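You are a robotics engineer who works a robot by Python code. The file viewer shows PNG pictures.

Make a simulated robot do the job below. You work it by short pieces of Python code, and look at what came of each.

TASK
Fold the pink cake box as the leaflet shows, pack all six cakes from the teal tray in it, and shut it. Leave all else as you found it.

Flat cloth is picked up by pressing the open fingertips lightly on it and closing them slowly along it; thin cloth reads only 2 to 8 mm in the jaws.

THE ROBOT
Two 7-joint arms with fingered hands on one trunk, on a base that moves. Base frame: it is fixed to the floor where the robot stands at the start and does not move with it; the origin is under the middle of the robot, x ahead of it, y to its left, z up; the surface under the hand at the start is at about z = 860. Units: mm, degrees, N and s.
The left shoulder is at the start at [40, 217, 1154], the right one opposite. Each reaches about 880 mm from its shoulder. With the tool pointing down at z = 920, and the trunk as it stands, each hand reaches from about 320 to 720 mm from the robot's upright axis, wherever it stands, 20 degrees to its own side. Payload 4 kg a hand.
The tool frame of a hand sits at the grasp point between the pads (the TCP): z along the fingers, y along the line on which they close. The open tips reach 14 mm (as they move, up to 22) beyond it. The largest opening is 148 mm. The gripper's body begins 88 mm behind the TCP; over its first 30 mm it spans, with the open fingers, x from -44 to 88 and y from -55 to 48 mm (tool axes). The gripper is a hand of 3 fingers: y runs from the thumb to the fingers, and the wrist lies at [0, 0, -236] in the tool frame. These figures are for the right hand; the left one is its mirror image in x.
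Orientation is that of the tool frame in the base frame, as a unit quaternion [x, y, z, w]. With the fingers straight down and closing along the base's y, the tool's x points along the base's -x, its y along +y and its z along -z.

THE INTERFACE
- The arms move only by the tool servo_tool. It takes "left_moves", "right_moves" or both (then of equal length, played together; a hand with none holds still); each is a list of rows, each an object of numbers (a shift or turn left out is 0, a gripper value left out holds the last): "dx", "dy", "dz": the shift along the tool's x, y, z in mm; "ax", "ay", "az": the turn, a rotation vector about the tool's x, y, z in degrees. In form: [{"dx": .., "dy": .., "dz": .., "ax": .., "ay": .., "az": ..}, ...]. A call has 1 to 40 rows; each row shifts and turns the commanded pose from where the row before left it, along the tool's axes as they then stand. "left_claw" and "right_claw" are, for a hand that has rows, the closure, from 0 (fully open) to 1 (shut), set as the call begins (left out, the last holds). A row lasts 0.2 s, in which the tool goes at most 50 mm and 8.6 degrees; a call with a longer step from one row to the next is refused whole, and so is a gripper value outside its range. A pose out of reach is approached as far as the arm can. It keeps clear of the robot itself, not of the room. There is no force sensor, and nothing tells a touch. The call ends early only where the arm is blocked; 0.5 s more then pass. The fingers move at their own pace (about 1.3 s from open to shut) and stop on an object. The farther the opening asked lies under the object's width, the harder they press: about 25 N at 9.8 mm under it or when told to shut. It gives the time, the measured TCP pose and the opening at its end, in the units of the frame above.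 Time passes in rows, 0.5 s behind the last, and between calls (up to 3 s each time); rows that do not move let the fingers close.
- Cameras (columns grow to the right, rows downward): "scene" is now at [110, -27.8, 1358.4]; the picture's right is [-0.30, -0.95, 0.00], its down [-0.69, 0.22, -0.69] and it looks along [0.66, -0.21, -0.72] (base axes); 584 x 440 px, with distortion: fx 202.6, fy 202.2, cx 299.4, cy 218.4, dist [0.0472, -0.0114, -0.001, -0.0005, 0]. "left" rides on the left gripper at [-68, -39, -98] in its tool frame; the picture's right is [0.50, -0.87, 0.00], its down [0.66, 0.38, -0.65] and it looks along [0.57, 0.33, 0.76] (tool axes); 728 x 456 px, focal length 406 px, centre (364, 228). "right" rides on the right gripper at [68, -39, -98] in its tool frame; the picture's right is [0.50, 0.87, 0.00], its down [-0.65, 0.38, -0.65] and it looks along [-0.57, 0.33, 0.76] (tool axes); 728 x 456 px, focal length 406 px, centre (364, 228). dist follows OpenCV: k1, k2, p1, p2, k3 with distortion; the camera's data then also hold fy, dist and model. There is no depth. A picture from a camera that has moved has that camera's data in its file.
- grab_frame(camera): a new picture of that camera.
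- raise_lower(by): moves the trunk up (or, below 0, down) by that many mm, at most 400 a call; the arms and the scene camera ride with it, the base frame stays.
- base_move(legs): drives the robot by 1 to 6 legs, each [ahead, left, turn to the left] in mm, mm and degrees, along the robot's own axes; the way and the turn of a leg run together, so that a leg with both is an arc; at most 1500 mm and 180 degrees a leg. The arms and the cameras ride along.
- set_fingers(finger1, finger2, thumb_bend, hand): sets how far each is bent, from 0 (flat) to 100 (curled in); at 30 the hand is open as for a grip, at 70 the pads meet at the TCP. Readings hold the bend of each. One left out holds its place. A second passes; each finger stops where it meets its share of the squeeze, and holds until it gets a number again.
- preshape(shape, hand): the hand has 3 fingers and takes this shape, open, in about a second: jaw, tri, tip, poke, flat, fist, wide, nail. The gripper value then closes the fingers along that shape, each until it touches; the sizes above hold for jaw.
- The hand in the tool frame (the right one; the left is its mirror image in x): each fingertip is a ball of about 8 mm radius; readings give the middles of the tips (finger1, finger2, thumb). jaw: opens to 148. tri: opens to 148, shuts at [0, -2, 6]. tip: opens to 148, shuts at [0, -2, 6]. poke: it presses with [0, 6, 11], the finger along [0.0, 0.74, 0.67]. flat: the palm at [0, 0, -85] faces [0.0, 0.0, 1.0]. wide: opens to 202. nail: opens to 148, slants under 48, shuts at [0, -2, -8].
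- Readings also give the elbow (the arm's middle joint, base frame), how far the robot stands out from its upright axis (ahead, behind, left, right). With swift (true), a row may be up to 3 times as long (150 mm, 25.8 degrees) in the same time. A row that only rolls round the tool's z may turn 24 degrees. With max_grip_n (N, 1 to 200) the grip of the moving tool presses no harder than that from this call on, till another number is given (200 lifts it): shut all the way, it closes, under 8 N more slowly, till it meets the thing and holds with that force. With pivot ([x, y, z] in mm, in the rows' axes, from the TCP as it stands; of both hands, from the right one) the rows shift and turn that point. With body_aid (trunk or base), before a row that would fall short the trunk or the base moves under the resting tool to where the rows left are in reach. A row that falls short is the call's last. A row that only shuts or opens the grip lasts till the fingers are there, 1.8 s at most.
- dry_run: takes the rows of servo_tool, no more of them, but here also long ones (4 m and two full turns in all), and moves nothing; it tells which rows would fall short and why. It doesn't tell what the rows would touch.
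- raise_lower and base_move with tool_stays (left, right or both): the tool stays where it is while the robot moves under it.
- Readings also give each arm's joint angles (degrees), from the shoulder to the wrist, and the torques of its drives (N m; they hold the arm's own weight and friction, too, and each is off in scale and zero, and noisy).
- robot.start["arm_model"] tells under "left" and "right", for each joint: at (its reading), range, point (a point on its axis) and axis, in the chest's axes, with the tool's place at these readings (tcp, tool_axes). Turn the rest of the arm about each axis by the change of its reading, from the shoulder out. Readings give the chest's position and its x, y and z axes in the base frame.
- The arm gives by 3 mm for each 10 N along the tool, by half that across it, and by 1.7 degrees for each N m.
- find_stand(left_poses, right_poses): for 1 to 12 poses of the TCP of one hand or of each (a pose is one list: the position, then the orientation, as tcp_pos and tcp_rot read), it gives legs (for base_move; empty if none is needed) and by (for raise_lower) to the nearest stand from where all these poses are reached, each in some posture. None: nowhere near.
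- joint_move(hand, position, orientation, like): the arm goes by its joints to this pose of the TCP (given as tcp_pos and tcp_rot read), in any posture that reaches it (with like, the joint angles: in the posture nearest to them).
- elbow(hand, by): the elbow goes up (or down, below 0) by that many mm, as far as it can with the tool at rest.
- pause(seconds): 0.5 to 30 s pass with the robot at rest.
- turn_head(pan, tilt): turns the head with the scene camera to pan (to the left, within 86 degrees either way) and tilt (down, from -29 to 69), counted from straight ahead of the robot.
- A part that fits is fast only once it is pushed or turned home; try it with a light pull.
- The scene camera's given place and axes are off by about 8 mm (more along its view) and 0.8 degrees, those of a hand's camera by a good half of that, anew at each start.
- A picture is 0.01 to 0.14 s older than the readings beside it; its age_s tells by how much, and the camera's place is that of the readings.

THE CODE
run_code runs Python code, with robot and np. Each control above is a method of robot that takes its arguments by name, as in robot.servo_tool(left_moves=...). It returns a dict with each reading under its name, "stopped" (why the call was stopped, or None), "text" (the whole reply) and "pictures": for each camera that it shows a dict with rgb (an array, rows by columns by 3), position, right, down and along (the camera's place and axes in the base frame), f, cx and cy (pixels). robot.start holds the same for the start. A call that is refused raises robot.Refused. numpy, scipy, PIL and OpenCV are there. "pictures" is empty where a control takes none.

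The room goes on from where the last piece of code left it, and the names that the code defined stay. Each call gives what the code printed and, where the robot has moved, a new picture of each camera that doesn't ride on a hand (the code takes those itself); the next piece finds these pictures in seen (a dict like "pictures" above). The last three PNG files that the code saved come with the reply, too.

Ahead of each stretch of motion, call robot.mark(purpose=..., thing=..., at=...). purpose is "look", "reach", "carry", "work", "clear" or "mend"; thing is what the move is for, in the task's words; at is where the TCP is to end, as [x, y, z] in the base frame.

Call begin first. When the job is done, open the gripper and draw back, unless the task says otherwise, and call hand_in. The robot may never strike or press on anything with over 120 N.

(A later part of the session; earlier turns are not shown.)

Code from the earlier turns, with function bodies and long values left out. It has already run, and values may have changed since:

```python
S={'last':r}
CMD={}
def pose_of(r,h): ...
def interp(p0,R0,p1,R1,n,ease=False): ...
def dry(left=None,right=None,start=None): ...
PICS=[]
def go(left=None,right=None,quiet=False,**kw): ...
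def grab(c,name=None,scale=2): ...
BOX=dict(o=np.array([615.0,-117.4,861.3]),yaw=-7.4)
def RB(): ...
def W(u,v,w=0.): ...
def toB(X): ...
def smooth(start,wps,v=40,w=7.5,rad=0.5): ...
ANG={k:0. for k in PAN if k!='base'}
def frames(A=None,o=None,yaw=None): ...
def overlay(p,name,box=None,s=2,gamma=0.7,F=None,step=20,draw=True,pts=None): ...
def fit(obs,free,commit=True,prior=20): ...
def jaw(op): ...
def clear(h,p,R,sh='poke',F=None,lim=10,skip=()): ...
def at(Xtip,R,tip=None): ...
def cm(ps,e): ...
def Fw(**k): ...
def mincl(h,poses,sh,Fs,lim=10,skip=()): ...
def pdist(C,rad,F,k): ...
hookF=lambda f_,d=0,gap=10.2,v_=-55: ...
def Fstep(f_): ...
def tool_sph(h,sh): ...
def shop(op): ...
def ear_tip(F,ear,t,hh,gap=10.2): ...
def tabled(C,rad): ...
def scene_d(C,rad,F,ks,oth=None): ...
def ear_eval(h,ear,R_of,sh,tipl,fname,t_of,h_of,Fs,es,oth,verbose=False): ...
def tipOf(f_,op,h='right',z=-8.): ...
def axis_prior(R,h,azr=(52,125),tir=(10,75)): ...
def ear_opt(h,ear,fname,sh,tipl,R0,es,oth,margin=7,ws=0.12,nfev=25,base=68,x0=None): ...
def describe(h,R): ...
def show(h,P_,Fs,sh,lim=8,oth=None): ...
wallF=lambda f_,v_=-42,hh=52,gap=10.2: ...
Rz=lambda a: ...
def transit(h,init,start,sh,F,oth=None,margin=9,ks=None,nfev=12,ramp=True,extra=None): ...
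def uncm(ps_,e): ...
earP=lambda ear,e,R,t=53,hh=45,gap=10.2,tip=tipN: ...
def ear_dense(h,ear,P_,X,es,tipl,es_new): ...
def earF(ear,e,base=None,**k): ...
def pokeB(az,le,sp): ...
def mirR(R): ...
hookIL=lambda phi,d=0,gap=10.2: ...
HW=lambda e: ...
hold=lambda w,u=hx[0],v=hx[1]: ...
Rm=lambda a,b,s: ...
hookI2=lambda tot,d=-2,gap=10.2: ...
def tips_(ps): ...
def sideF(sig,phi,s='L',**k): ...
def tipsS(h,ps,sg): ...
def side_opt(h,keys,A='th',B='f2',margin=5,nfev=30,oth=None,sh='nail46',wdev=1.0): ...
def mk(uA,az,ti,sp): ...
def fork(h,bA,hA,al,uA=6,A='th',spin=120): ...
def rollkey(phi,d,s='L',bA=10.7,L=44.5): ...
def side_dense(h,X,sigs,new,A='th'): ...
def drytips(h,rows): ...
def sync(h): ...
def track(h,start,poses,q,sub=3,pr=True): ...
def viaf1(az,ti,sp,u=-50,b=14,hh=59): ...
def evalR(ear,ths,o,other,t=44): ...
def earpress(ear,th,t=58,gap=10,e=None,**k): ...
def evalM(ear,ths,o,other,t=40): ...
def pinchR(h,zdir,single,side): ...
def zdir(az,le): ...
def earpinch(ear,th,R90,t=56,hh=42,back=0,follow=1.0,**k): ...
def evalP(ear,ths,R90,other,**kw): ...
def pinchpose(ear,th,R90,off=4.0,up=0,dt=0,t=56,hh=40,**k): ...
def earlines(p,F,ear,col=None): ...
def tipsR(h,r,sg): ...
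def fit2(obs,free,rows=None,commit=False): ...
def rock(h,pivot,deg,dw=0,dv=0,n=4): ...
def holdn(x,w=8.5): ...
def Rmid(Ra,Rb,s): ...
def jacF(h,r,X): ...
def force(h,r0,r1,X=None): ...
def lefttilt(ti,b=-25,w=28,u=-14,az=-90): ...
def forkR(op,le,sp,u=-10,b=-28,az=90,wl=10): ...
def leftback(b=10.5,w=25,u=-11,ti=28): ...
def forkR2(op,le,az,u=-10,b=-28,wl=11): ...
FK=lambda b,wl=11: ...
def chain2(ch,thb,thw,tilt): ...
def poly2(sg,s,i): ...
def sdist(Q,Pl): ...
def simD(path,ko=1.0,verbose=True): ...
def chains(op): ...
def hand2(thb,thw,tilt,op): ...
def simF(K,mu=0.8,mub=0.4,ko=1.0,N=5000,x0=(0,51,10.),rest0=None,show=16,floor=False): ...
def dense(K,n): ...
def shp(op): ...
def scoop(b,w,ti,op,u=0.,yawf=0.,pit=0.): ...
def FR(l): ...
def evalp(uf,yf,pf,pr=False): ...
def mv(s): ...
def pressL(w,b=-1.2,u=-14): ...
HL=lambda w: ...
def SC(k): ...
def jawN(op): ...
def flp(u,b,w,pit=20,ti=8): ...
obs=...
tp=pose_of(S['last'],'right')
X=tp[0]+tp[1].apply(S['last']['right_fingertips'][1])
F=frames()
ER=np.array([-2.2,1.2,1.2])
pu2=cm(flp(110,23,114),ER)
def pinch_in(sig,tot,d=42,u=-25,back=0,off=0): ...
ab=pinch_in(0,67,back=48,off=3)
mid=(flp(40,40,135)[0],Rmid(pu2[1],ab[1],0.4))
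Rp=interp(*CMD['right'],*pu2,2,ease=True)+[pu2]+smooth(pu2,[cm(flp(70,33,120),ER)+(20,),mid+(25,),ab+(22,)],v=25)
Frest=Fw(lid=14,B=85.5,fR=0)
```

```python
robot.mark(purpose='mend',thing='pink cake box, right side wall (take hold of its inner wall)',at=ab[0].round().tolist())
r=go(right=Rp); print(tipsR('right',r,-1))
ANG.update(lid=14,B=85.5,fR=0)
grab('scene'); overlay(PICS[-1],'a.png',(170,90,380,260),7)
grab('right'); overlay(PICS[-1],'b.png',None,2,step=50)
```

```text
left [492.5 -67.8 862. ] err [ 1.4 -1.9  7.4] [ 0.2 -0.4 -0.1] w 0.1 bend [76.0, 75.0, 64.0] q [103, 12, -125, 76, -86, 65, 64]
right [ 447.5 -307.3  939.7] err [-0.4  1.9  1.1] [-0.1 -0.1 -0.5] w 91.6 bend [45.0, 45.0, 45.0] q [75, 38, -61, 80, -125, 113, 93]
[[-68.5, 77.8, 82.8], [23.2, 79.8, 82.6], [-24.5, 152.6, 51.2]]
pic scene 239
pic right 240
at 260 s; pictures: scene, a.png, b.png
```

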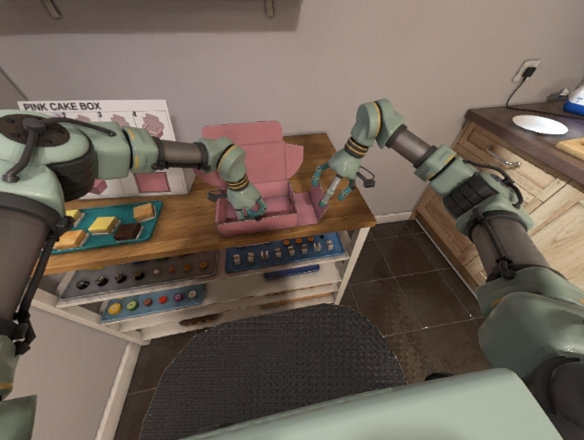

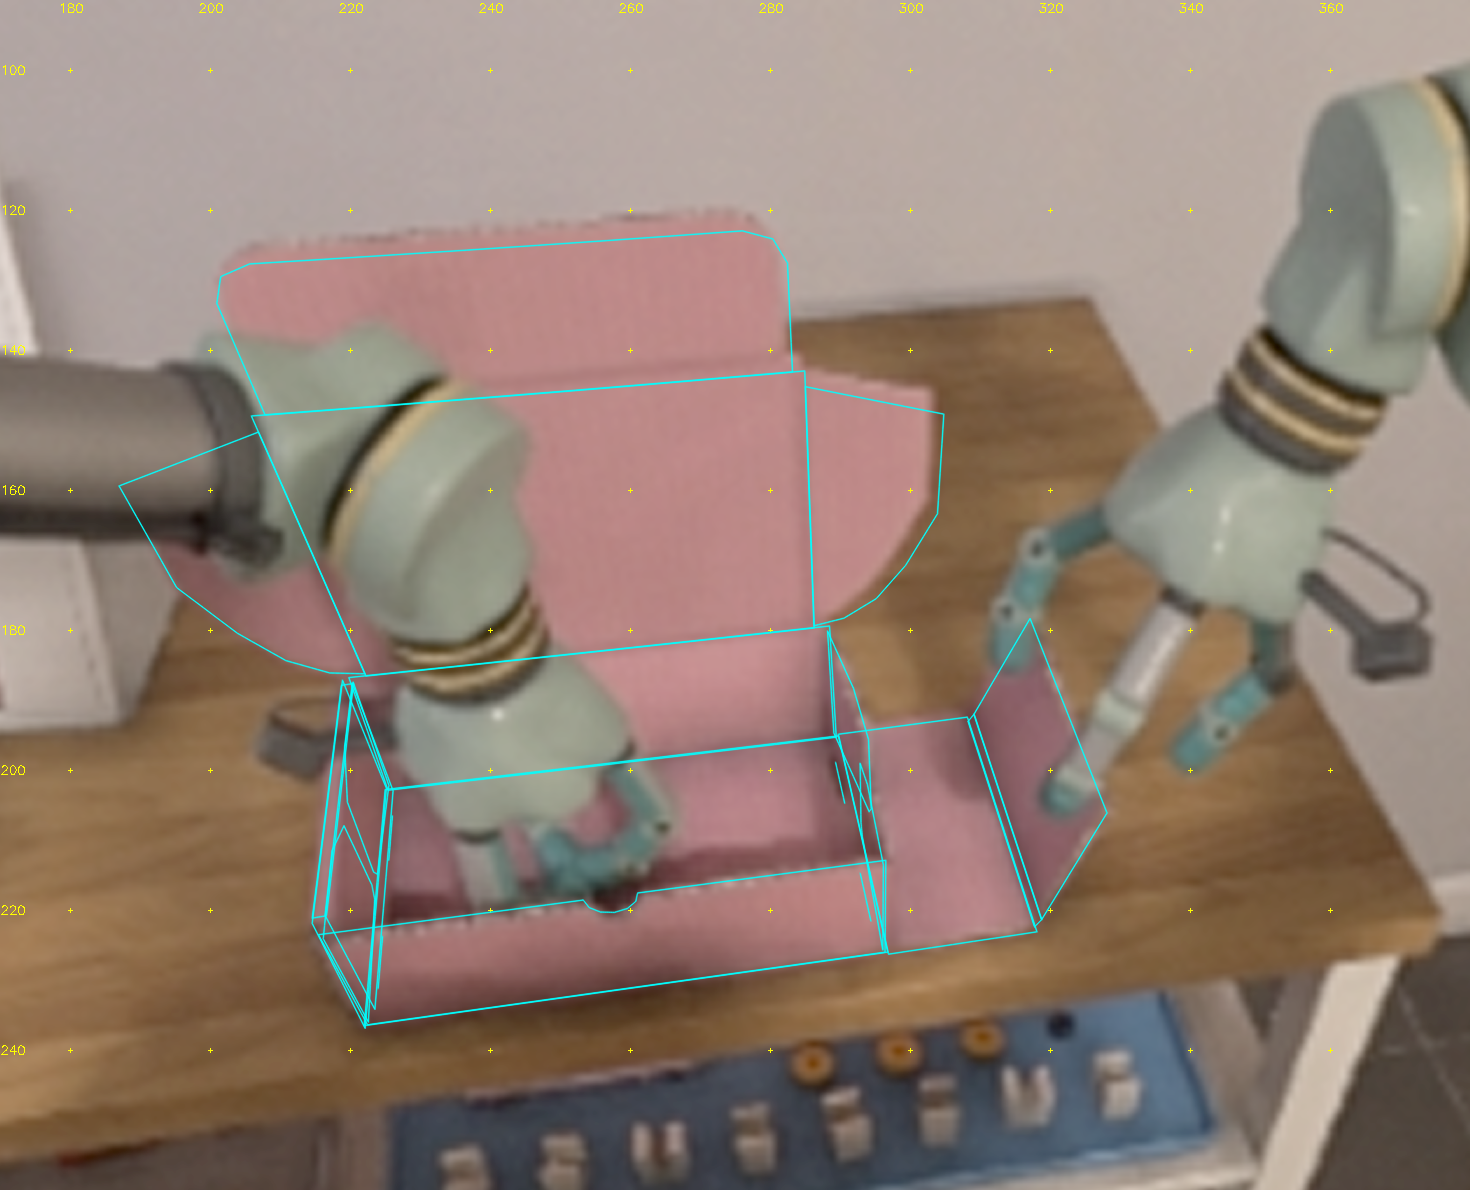

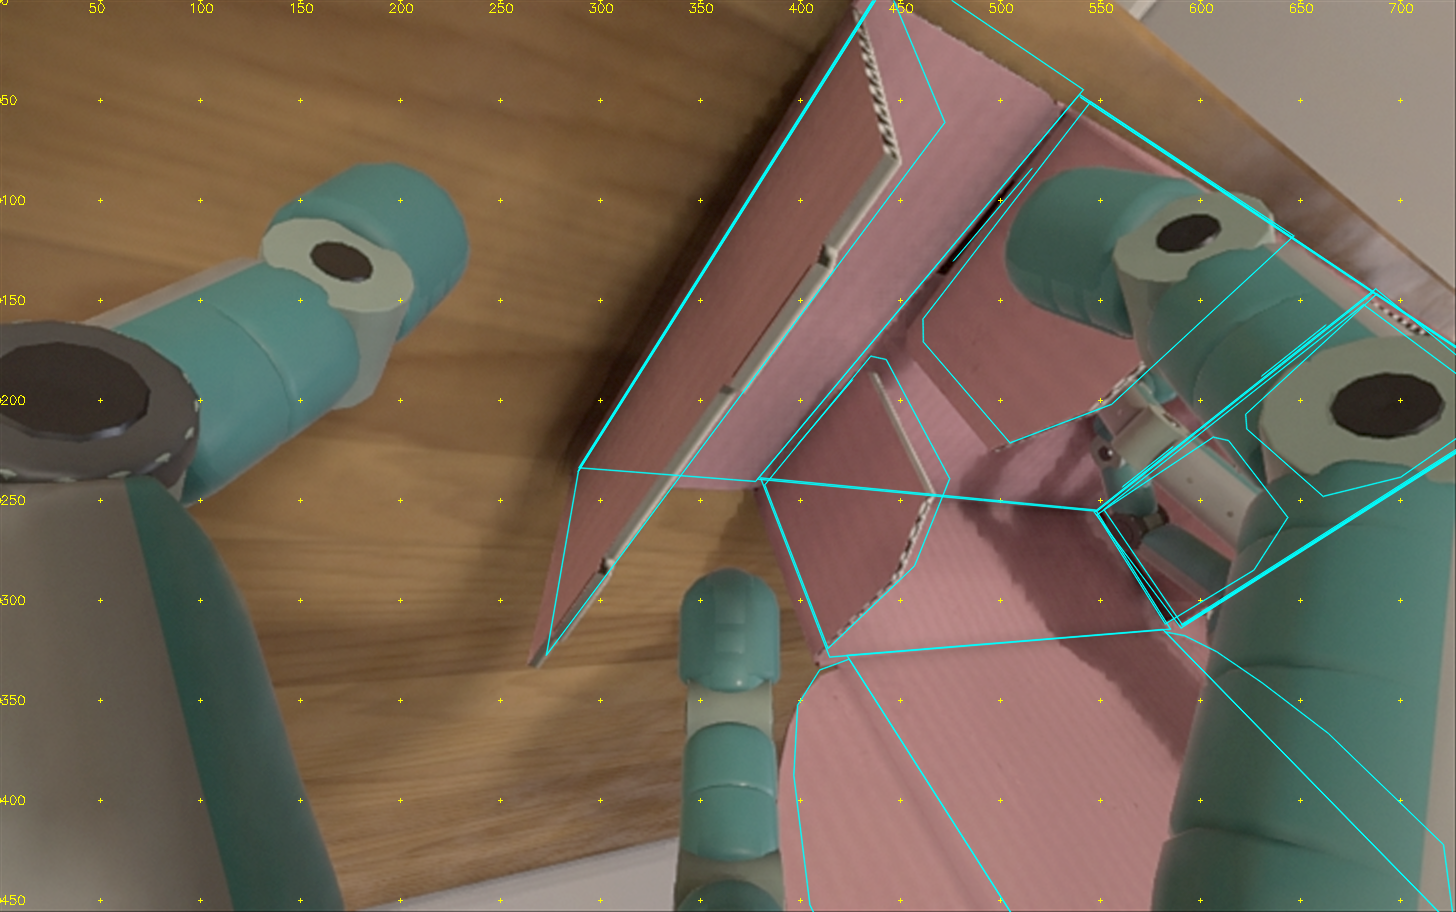

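```python
obs={240:{('B',144.5,-114.7):(409,330),('base',76,-116):(378,244),('base',-76,-116):(531,53),'RIb':(270,332),'RIf':(450,79),('eFR',-126.5,-186.5):(497,226),('eBR',126.5,-186.5):(467,246),'sRFb':(471,135)},
 239:{'FWr':(297,213.8),'FWl':(215,224),('F',-76,114.7,-1.7):(221,236.7),'ROf':(318.5,224.5),'RIf':(328.7,206.5),'lidFR':(284.3,140.7),'Rfa':(303,145.5)}}
fit(obs,['x','y','yaw','iR','fR','lid','eFR','eBR','B']);
overlay(PICS[240],'a.png',None,2,step=50)
```

```text
res [1.2, 0.8, -0.3, -0.4, 0.2, 0.1, -0.3, 0.5, 0.3, -0.6, 0.0, -0.0, 0.0, 0.1, 0.1, 0.2, -0.1, -2.0, 1.1, -0.4, 2.0, 0.3, -0.3, -2.8, -0.4, -1.9, -1.0, 0.2, -0.1, 0.0]
[498.9 -89.8 861.8] -5.65 {'F': np.float64(84.8), 'eFL': 90, 'eFR': np.float64(87.3), 'B': np.float64(84.7), 'eBL': 90, 'eBR': np.float64(82.0), 'lid': np.float64(11.9), 'fR': np.float64(-6.5), 'oL': 89, 'sL': 88, 'iL': 92, 'oR': np.float64(0.9), 'sR': 55, 'iR': np.float64(10.6)}
at 260 s; pictures: a.png
```

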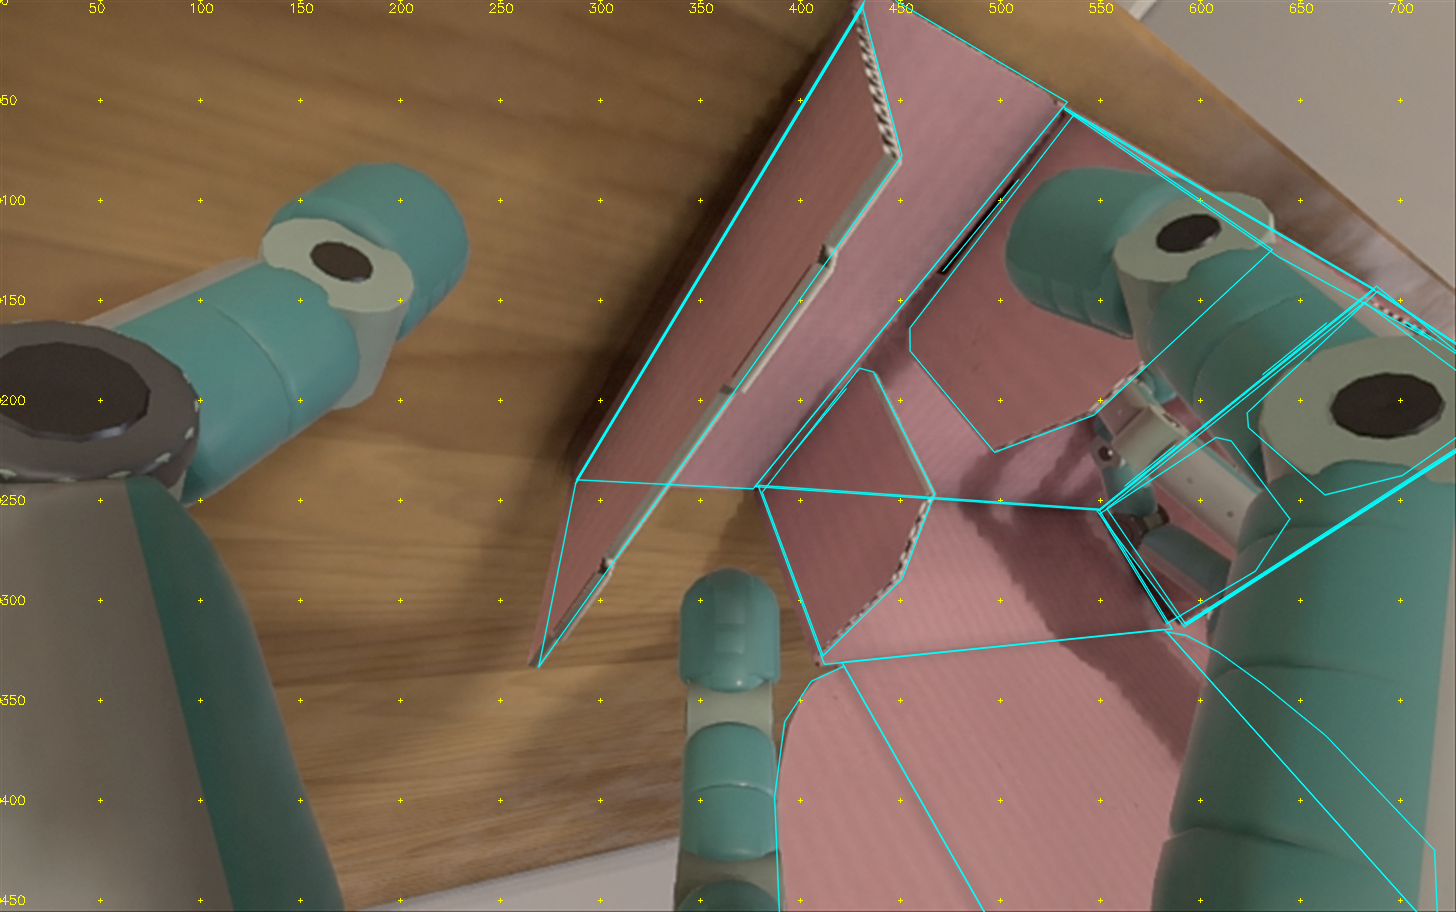

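```python
c=W(0,-150,0); BOX['yaw']=-6.5; BOX['o']=BOX['o']+(c-W(0,-150,0))
ER=np.array([-1.2,1.6,1.2])
g=pinch_in(0,66,d=42,u=-20)
Rp=interp(*CMD['right'],*g,4,ease=True)
robot.mark(purpose='reach',thing='pink cake box, right inner wall',at=g[0].round().tolist())
r=go(right=Rp,right_claw=0.78,quiet=True)
sg=[0,0,4,10,18,27,36,45,54,62,69,74,76]
Rp=[pinch_in(s_,66+s_*0.03,d=42,u=-20) for s_ in sg]
print(mincl('right',[uncm(p_,ER) for p_ in Rp],'nail0',[Fw(oR=s_,sR=55-s_*0.5,iR=11-s_*0.47) for s_ in sg],lim=12,skip=('iR',)))
robot.mark(purpose='work',thing='pink cake box, right outer side wall (raise it)',at=Rp[-1][0].round().tolist())
r=go(right=Rp,right_claw=1.0,max_grip_n=25); print(tipsR('right',r,-1))
Fx=Fw(oR=76,sR=17,iR=-25)
grab('scene'); overlay(PICS[-1],'a.png',(200,110,380,260),8,F=Fx)
grab('right'); overlay(PICS[-1],'b.png',None,2,step=50,F=Fx)
```

```text
{}
left [494.7 -67.6 863.2] err [ 3.6 -1.7  8.6] [ 0.1 -0.5 -0.1] w 0.1 bend [76.0, 75.0, 64.0] q [103, 12, -125, 76, -86, 65, 64]
right [ 466.2 -233.2  966. ] err [ 0.1 -0.2  0.7] [-0.3  0.4 -0.1] w 0.4 bend [75.0, 75.0, 63.0] q [80, 29, -64, 78, -127, 114, 99]
[[-22.8, 28.0, 113.9], [-12.0, 28.4, 114.4], [-18.1, 41.0, 108.2]]
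pic scene 241
pic right 242
at 265 s; pictures: scene, a.png, b.png
```

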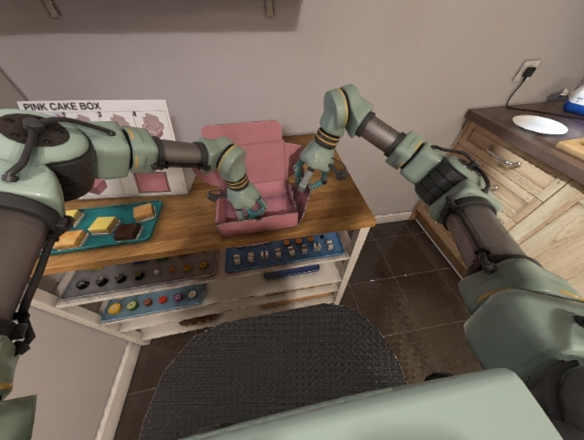

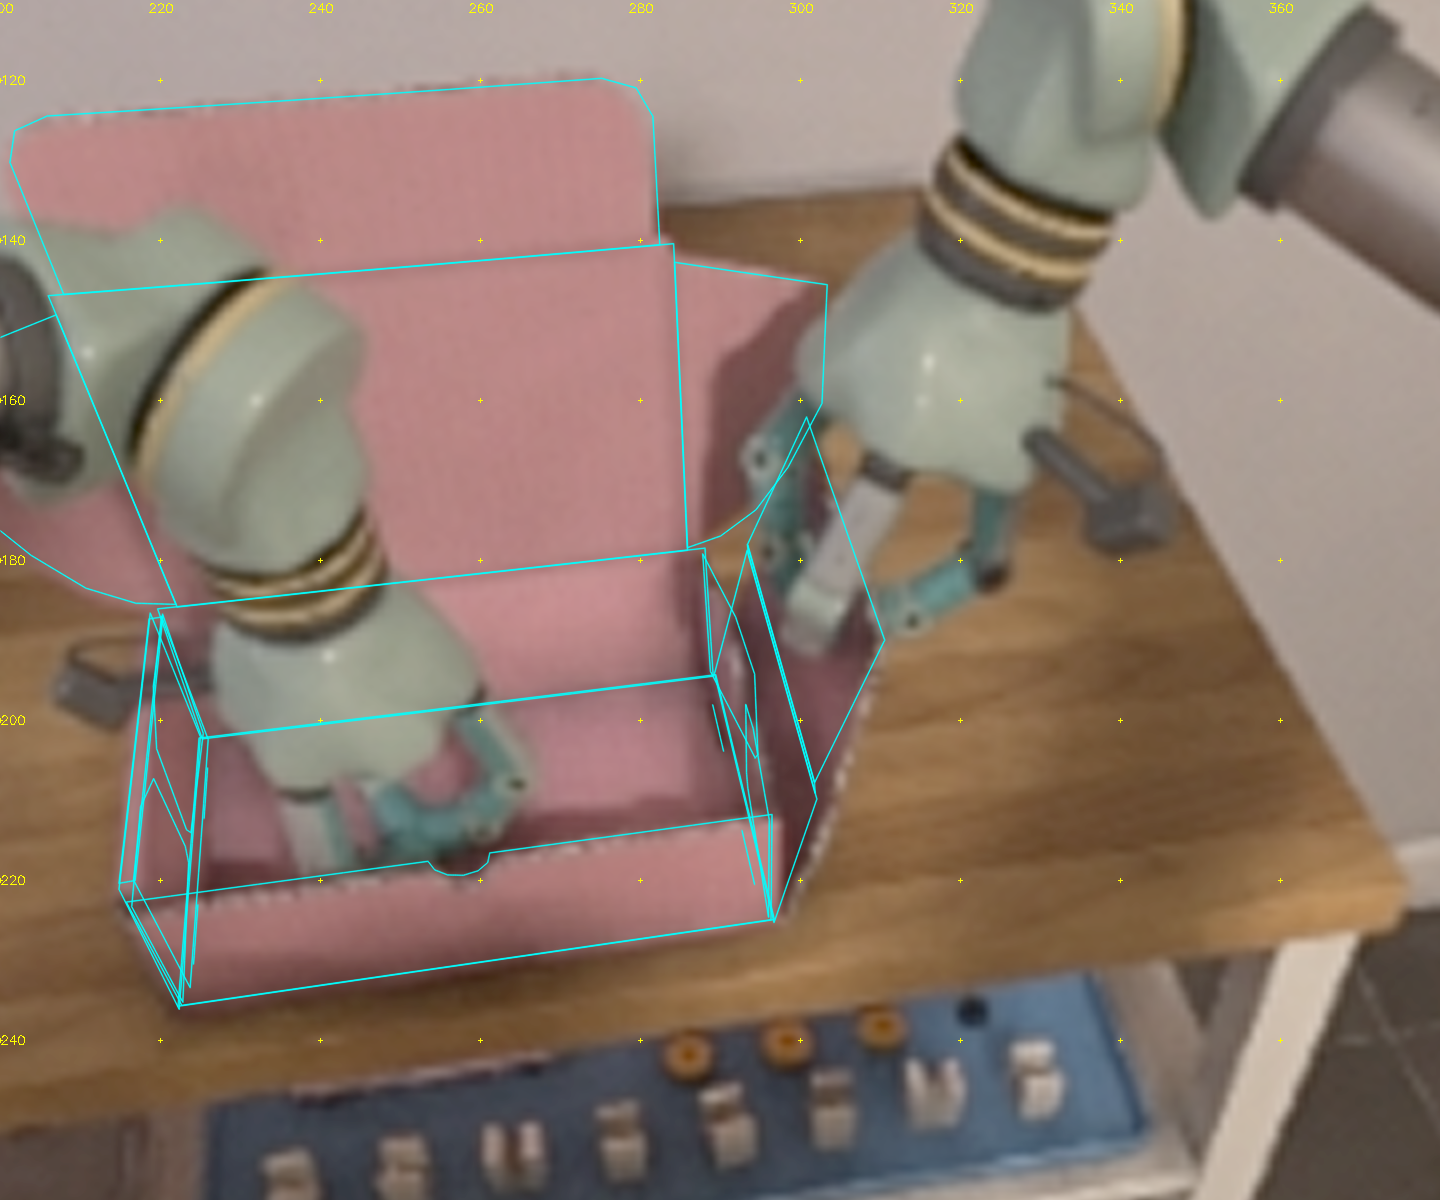

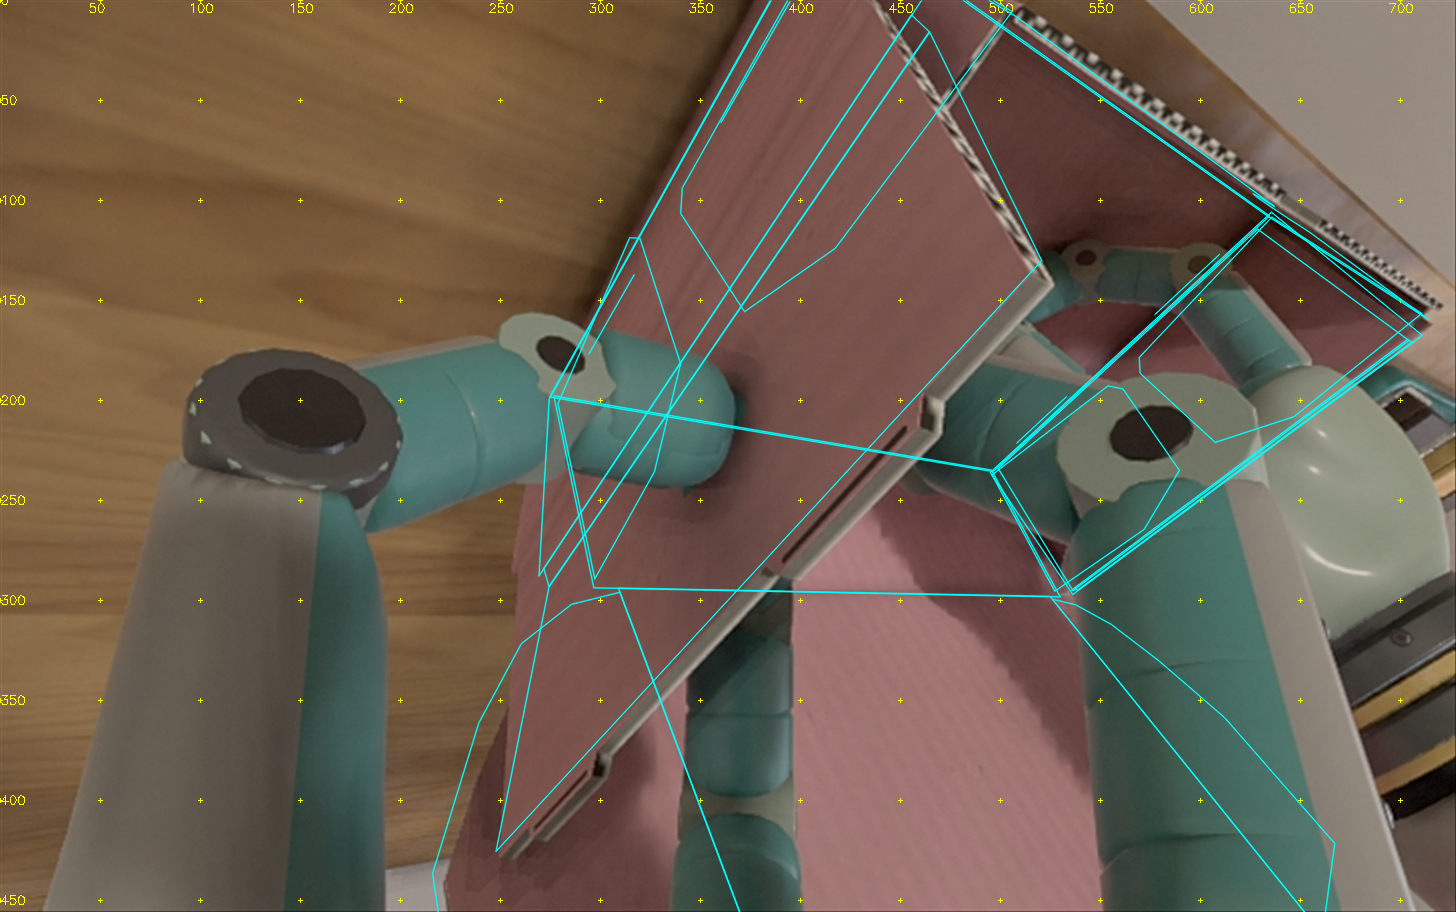

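```python
def pin2(sig,tot,ti,d=41,u=-20):
    ps=pinch_in(sig,tot,d=d,u=u); X=ps[0]+ps[1].apply([0,-2,-8.5]); return at(X,pokeB(90,ti,-180),np.array([0,-2,-8.5]))
Rp=[pin2(*k) for k in [(79,74,19),(83,82,15),(84,85,13),(80,85,13),(70,84,13),(58,84,13),(48,84,13),(42,84,13)]]
print(mincl('right',[uncm(p_,ER) for p_ in Rp[:3]],'nail0',Fw(oR=84,sR=20,iR=-19),lim=14,skip=('iR',)))
robot.mark(purpose='work',thing='pink cake box, right outer side wall (raise it)',at=Rp[2][0].round().tolist())
r=go(right=Rp,quiet=True)
def SC(k):
    b,w,ti,op=k
    if b>13: u=-22; y=0; p=0
    else: u=np.interp(ti,[5,20,45],(-4,-14,-22)); y=0; p=np.interp(ti,[5,20,45],(4,3,0))
    return cm(scoop(b,w,ti,op,u=u,yawf=y,pit=p),ER)
ap=SC((108,30,64,46)); pR,RR=CMD['right']
wps=[(pR+RB().apply([0,-2,40]),Rmid(RR,ap[1],0.12),18),(pR+RB().apply([0,-36,46]),Rmid(RR,ap[1],0.45),22),(ap[0]+RB().apply([0,-8,35]),Rmid(RR,ap[1],0.85),24),ap+(18,)]
Rp=[CMD['right']]+smooth(CMD['right'],wps,v=22,w=7.8)
Fr=Fw(oR=33,sR=48,iR=5)
for i,ps in enumerate(Rp): print(i,tipsS('right',uncm(ps,ER),-1),clear('right',*uncm(ps,ER),'nail46',F=Fr,lim=8))
```

```text
{}
0 {'th': [-20, 85, 86], 'f1': [-46, 42, 96], 'f2': [6, 42, 96]} {}
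1 {'th': [-20, 86, 94], 'f1': [-46, 43, 105], 'f2': [6, 43, 105]} {}
2 {'th': [-20, 87, 110], 'f1': [-46, 44, 123], 'f2': [6, 44, 123]} {}
3 {'th': [-20, 92, 121], 'f1': [-46, 51, 137], 'f2': [6, 51, 137]} {}
4 {'th': [-20, 107, 121], 'f1': [-46, 68, 142], 'f2': [6, 68, 142]} {}
5 {'th': [-20, 118, 115], 'f1': [-46, 82, 142], 'f2': [6, 82, 142]} {}
6 {'th': [-21, 119, 98], 'f1': [-47, 88, 129], 'f2': [5, 88, 129]} {}
7 {'th': [-22, 119, 78], 'f1': [-48, 92, 114], 'f2': [4, 92, 114]} {}
8 {'th': [-22, 116, 59], 'f1': [-48, 92, 97], 'f2': [4, 92, 97]} {}
9 {'th': [-22, 110, 40], 'f1': [-48, 89, 80], 'f2': [4, 89, 80]} {}
10 {'th': [-22, 107, 31], 'f1': [-48, 88, 71], 'f2': [4, 88, 71]} {}
at 267 s; pictures: scene
```

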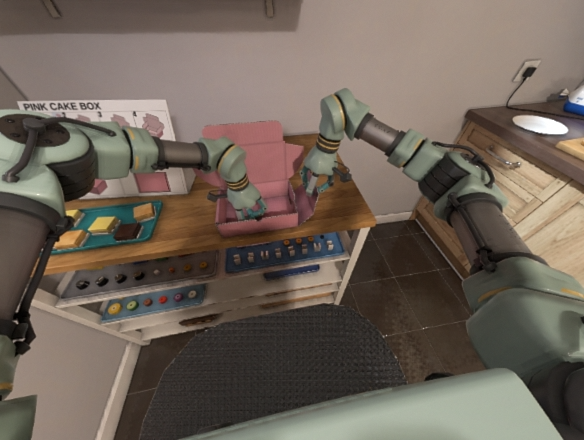

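```python
robot.mark(purpose='reach',thing='pink cake box, right side wall (from outside)',at=ap[0].round().tolist())
r=go(right=Rp,right_claw=0.69); print(tipsR('right',r,-1))
grab('scene'); overlay(PICS[-1],'a.png',(200,110,380,260),8,F=Fr)
grab('right'); overlay(PICS[-1],'b.png',None,2,step=50,F=Fr)
```

```text
left [492.9 -68.2 861.6] err [ 1.8 -2.3  7. ] [ 0.1 -0.5 -0.1] w 0.1 bend [76.0, 75.0, 64.0] q [103, 12, -125, 76, -86, 65, 64]
right [ 456.3 -291.6  916.8] err [-1.2 -0.8  2. ] [ 0.   0.1 -0.2] w 46.8 bend [61.0, 61.0, 50.0] q [54, 36, -39, 64, -97, 102, 72]
[[-48.6, 88.9, 72.7], [4.4, 89.1, 72.8], [-21.2, 110.2, 31.0]]
pic scene 243
pic right 244
at 271 s; pictures: scene, a.png, b.png
```

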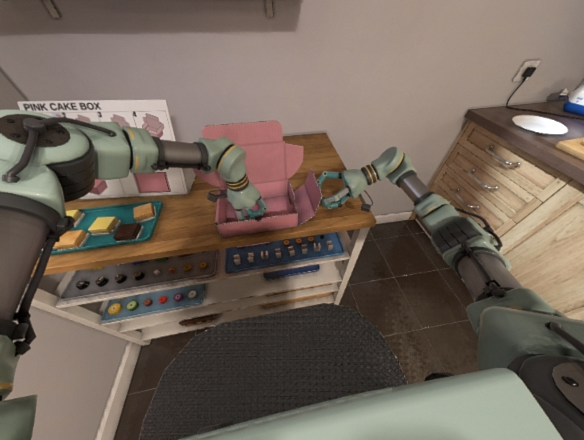

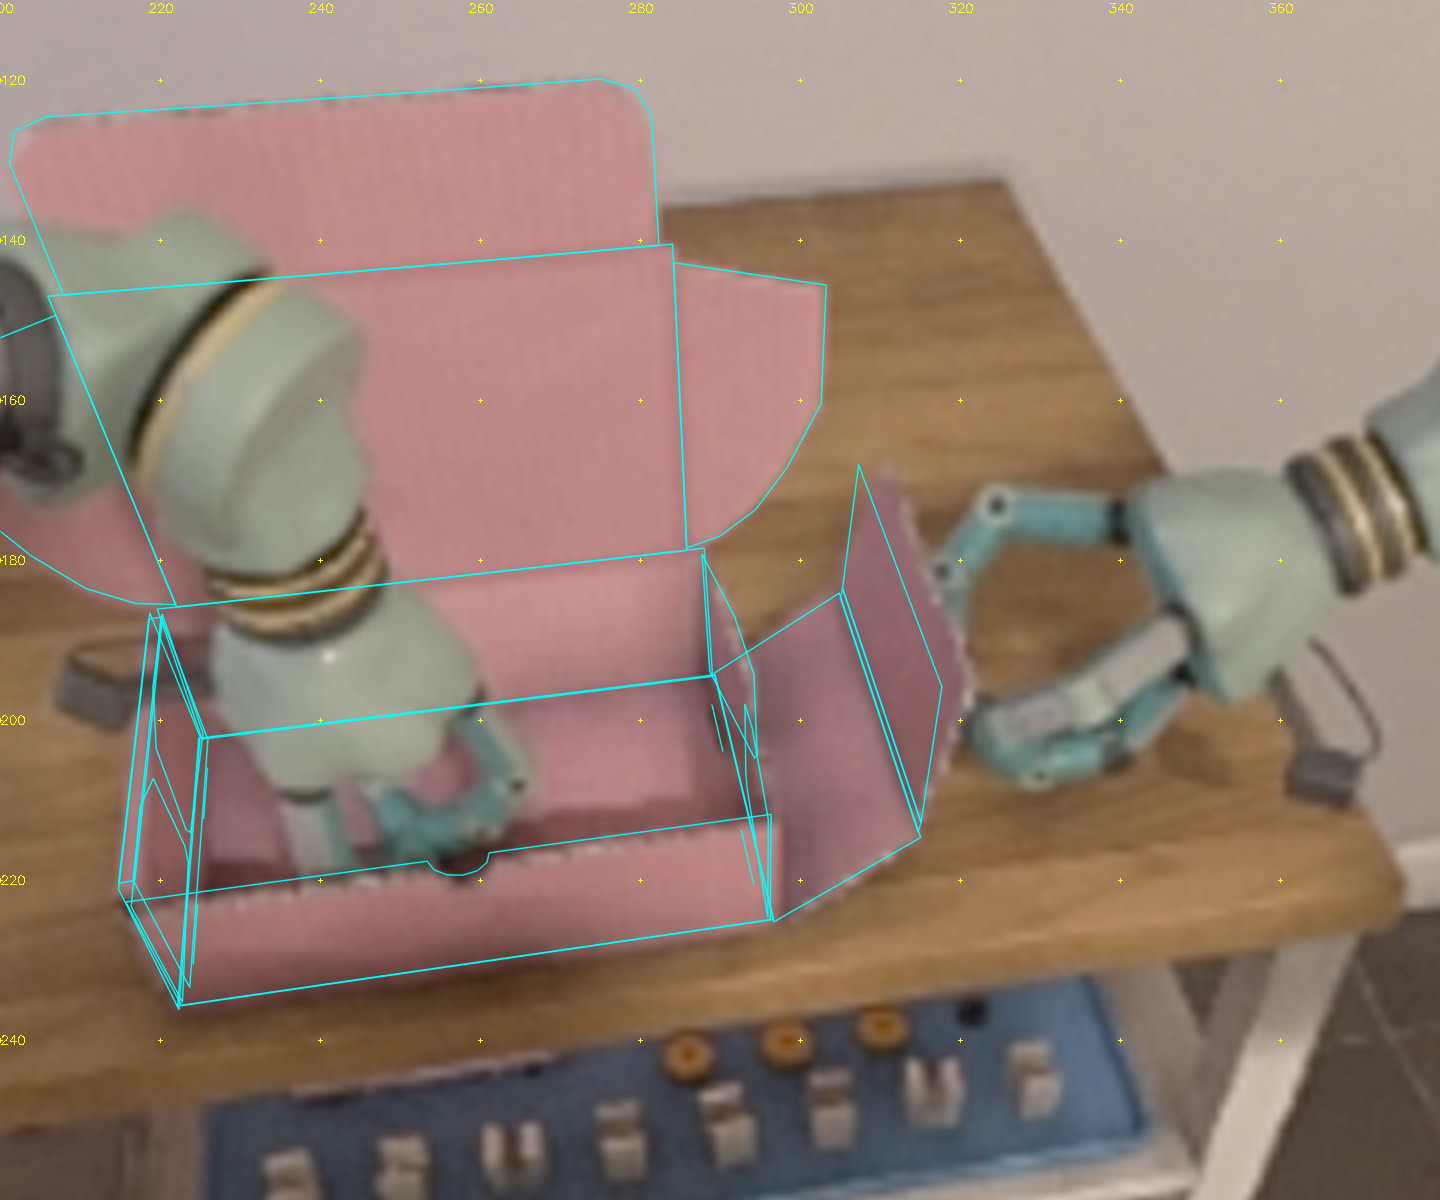

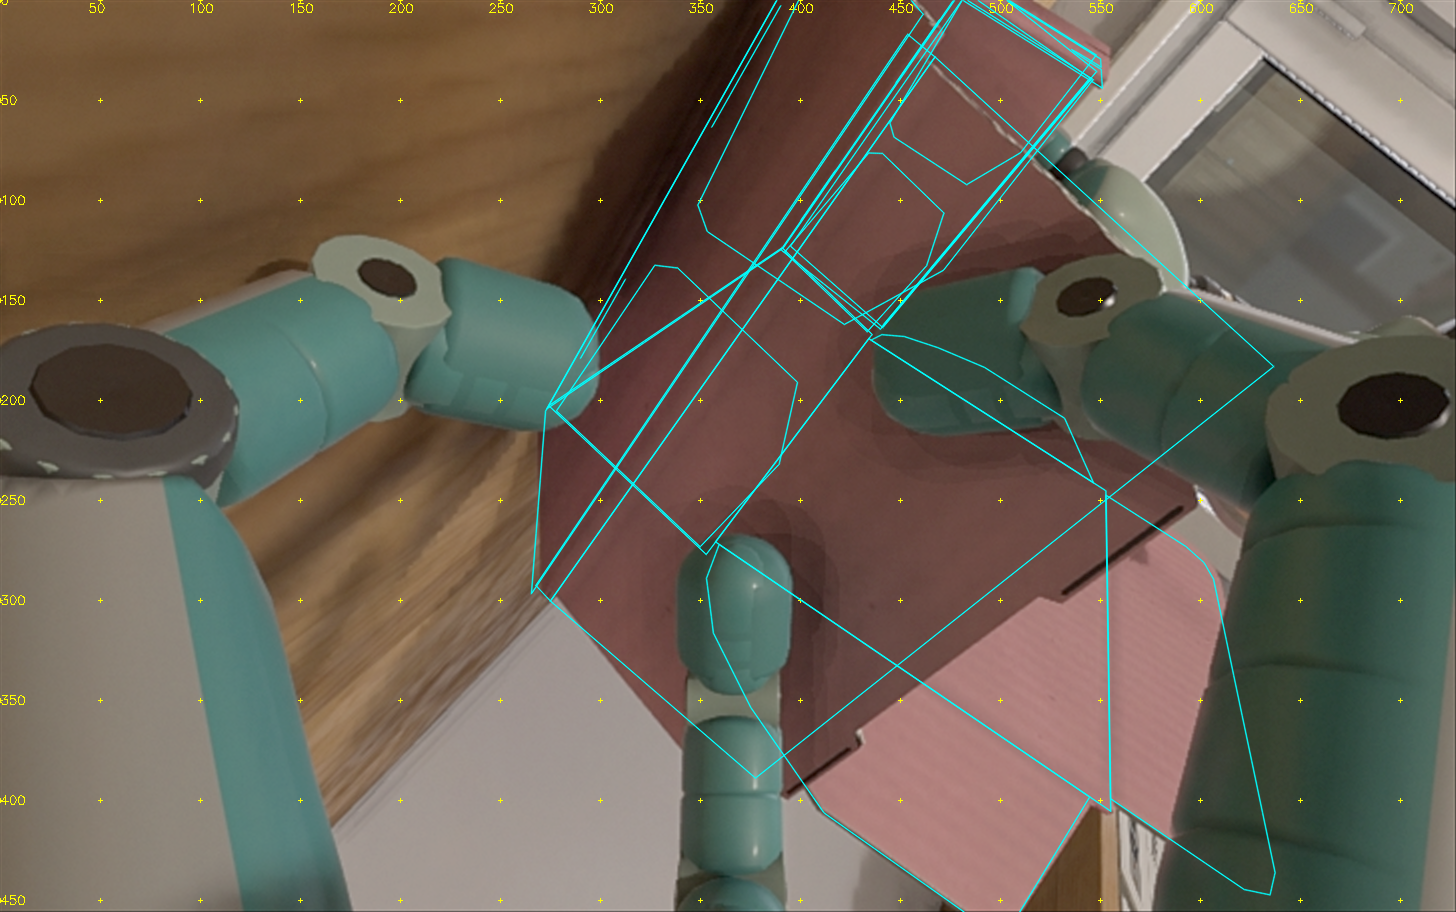

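```python
K2=np.array([(109,30,64,46),(88,29,68,46),(68,28.5,70,46),(56,30,70,46),(45,38,68,46),(34,47,64,46),(24,54,57,46),(15,58,50,46)],float)
for mu,mub,ko in ((0.8,0.4,1),(0.3,0.2,3),(0.8,0.6,3)):
    lg=simF(K2,mu,mub,ko,N=2500,x0=(34,40,3),show=12 if ko==3 and mu>0.5 else 0); print(mu,ko,'end',lg[-1,4:7].round(),'min sig',lg[:,4].min().round(),'min w at ears',lg[np.abs(lg[:,10])<12,11].min().round(),'max w inside',lg[lg[:,10]<40,11].max().round())
ks2=dense(K2,15)[1:]; Rp=[SC(k) for k in ks2]
idx=np.linspace(0,2499,15).astype(int)[1:]
print(mincl('right',[uncm(p_,ER) for p_ in Rp],'nail46',[Fw(oR=lg[i,4],sR=lg[i,5],iR=lg[i,6]) for i in idx],lim=12,skip=('iR','sR','oR')))
rr=dry(right=Rp)
```

```text
0.8 1 end [85. 52. 13.] min sig 34.0 min w at ears 102.0 max w inside 115.0
0.3 3 end [83. 54. 16.] min sig 34.0 min w at ears 100.0 max w inside 116.0
[109, 30, 64, 46] sig,s,i [34, 40, 3] tot 77 gap [12.3, 41.6] low 10.1 end [75.0, 111.0]
[99, 29, 66, 46] sig,s,i [34, 40, 3] tot 77 gap [4.5, 32.6] low 8.6 end [75.0, 111.0]
[90, 29, 68, 46] sig,s,i [34, 43, 6] tot 83 gap [-0.2, 23.5] low 6.8 end [67.0, 113.0]
[80, 29, 69, 46] sig,s,i [35, 51, 12] tot 98 gap [-0.4, 15.6] low 5.4 end [49.0, 114.0]
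[71, 29, 70, 46] sig,s,i [37, 58, 18] tot 113 gap [-0.7, 9.9] low 4.4 end [28.0, 111.0]
[61, 29, 70, 46] sig,s,i [41, 65, 23] tot 129 gap [-1.0, 7.9] low 4.9 end [8.0, 105.0]
[52, 32, 70, 46] sig,s,i [47, 67, 25] tot 139 gap [-1.1, 6.4] low 8.0 end [-7.0, 101.0]
[45, 38, 68, 46] sig,s,i [55, 64, 22] tot 141 gap [-0.9, 4.7] low 16.0 end [-17.0, 105.0]
[37, 44, 65, 46] sig,s,i [60, 62, 21] tot 143 gap [-0.7, -0.4] low 24.1 end [-23.0, 106.0]
[30, 50, 62, 46] sig,s,i [68, 58, 18] tot 145 gap [-0.6, -1.0] low 30.8 end [-33.0, 109.0]
[23, 55, 56, 46] sig,s,i [76, 56, 16] tot 148 gap [-0.5, -1.4] low 37.1 end [-45.0, 109.0]
[15, 58, 50, 46] sig,s,i [83, 54, 15] tot 152 gap [-0.5, -1.7] low 42.4 end [-57.0, 105.0]
0.8 3 end [83. 54. 15.] min sig 34.0 min w at ears 101.0 max w inside 113.0
{'table:th0': 7.8, 'table:th1': 4.0, 'table:th2': 4.0, 'eFR:th0': 3.5}
every row is in reach
right fingertips at the last pose, as now bent (base frame): [[442.0, -185.0, 955.0], [494.0, -192.0, 955.0], [465.0, -219.0, 919.0]]
at 271 s; pictures: scene
```

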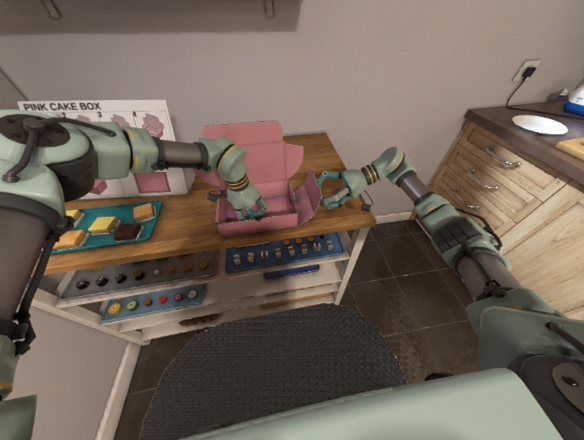

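```python
ER=np.array([-1.2,0,1.8]); Rp=[SC(k) for k in ks2]
robot.mark(purpose='work',thing='pink cake box, right outer side wall (raise it)',at=Rp[-1][0].round().tolist())
r=go(right=Rp); print(tipsR('right',r,-1))
Fx=Fw(oR=83,sR=54,iR=15,eBR=85)
grab('scene'); overlay(PICS[-1],'a.png',(220,140,360,250),10,F=Fx)
grab('right'); overlay(PICS[-1],'b.png',None,2,step=50,F=Fx)
grab('left'); overlay(PICS[-1],'c.png',(220,350,560,456),5,step=10,draw=False)
```

```text
left [492.9 -68.1 861.6] err [ 1.8 -2.2  7. ] [ 0.1 -0.5 -0.1] w 0.1 bend [76.0, 75.0, 64.0] q [103, 12, -125, 76, -86, 65, 64]
right [ 467.2 -190.9  938. ] err [-1.4  0.7  1.6] [ 0.   0.3 -0.3] w 47.5 bend [61.0, 61.0, 50.0] q [62, 30, -47, 78, -109, 96, 97]
[[-49.8, -15.6, 92.5], [5.0, -15.7, 92.9], [-21.9, 14.1, 58.0]]
pic scene 245
pic right 246
pic left 247
at 275 s; pictures: scene, a.png, b.png, c.png
```

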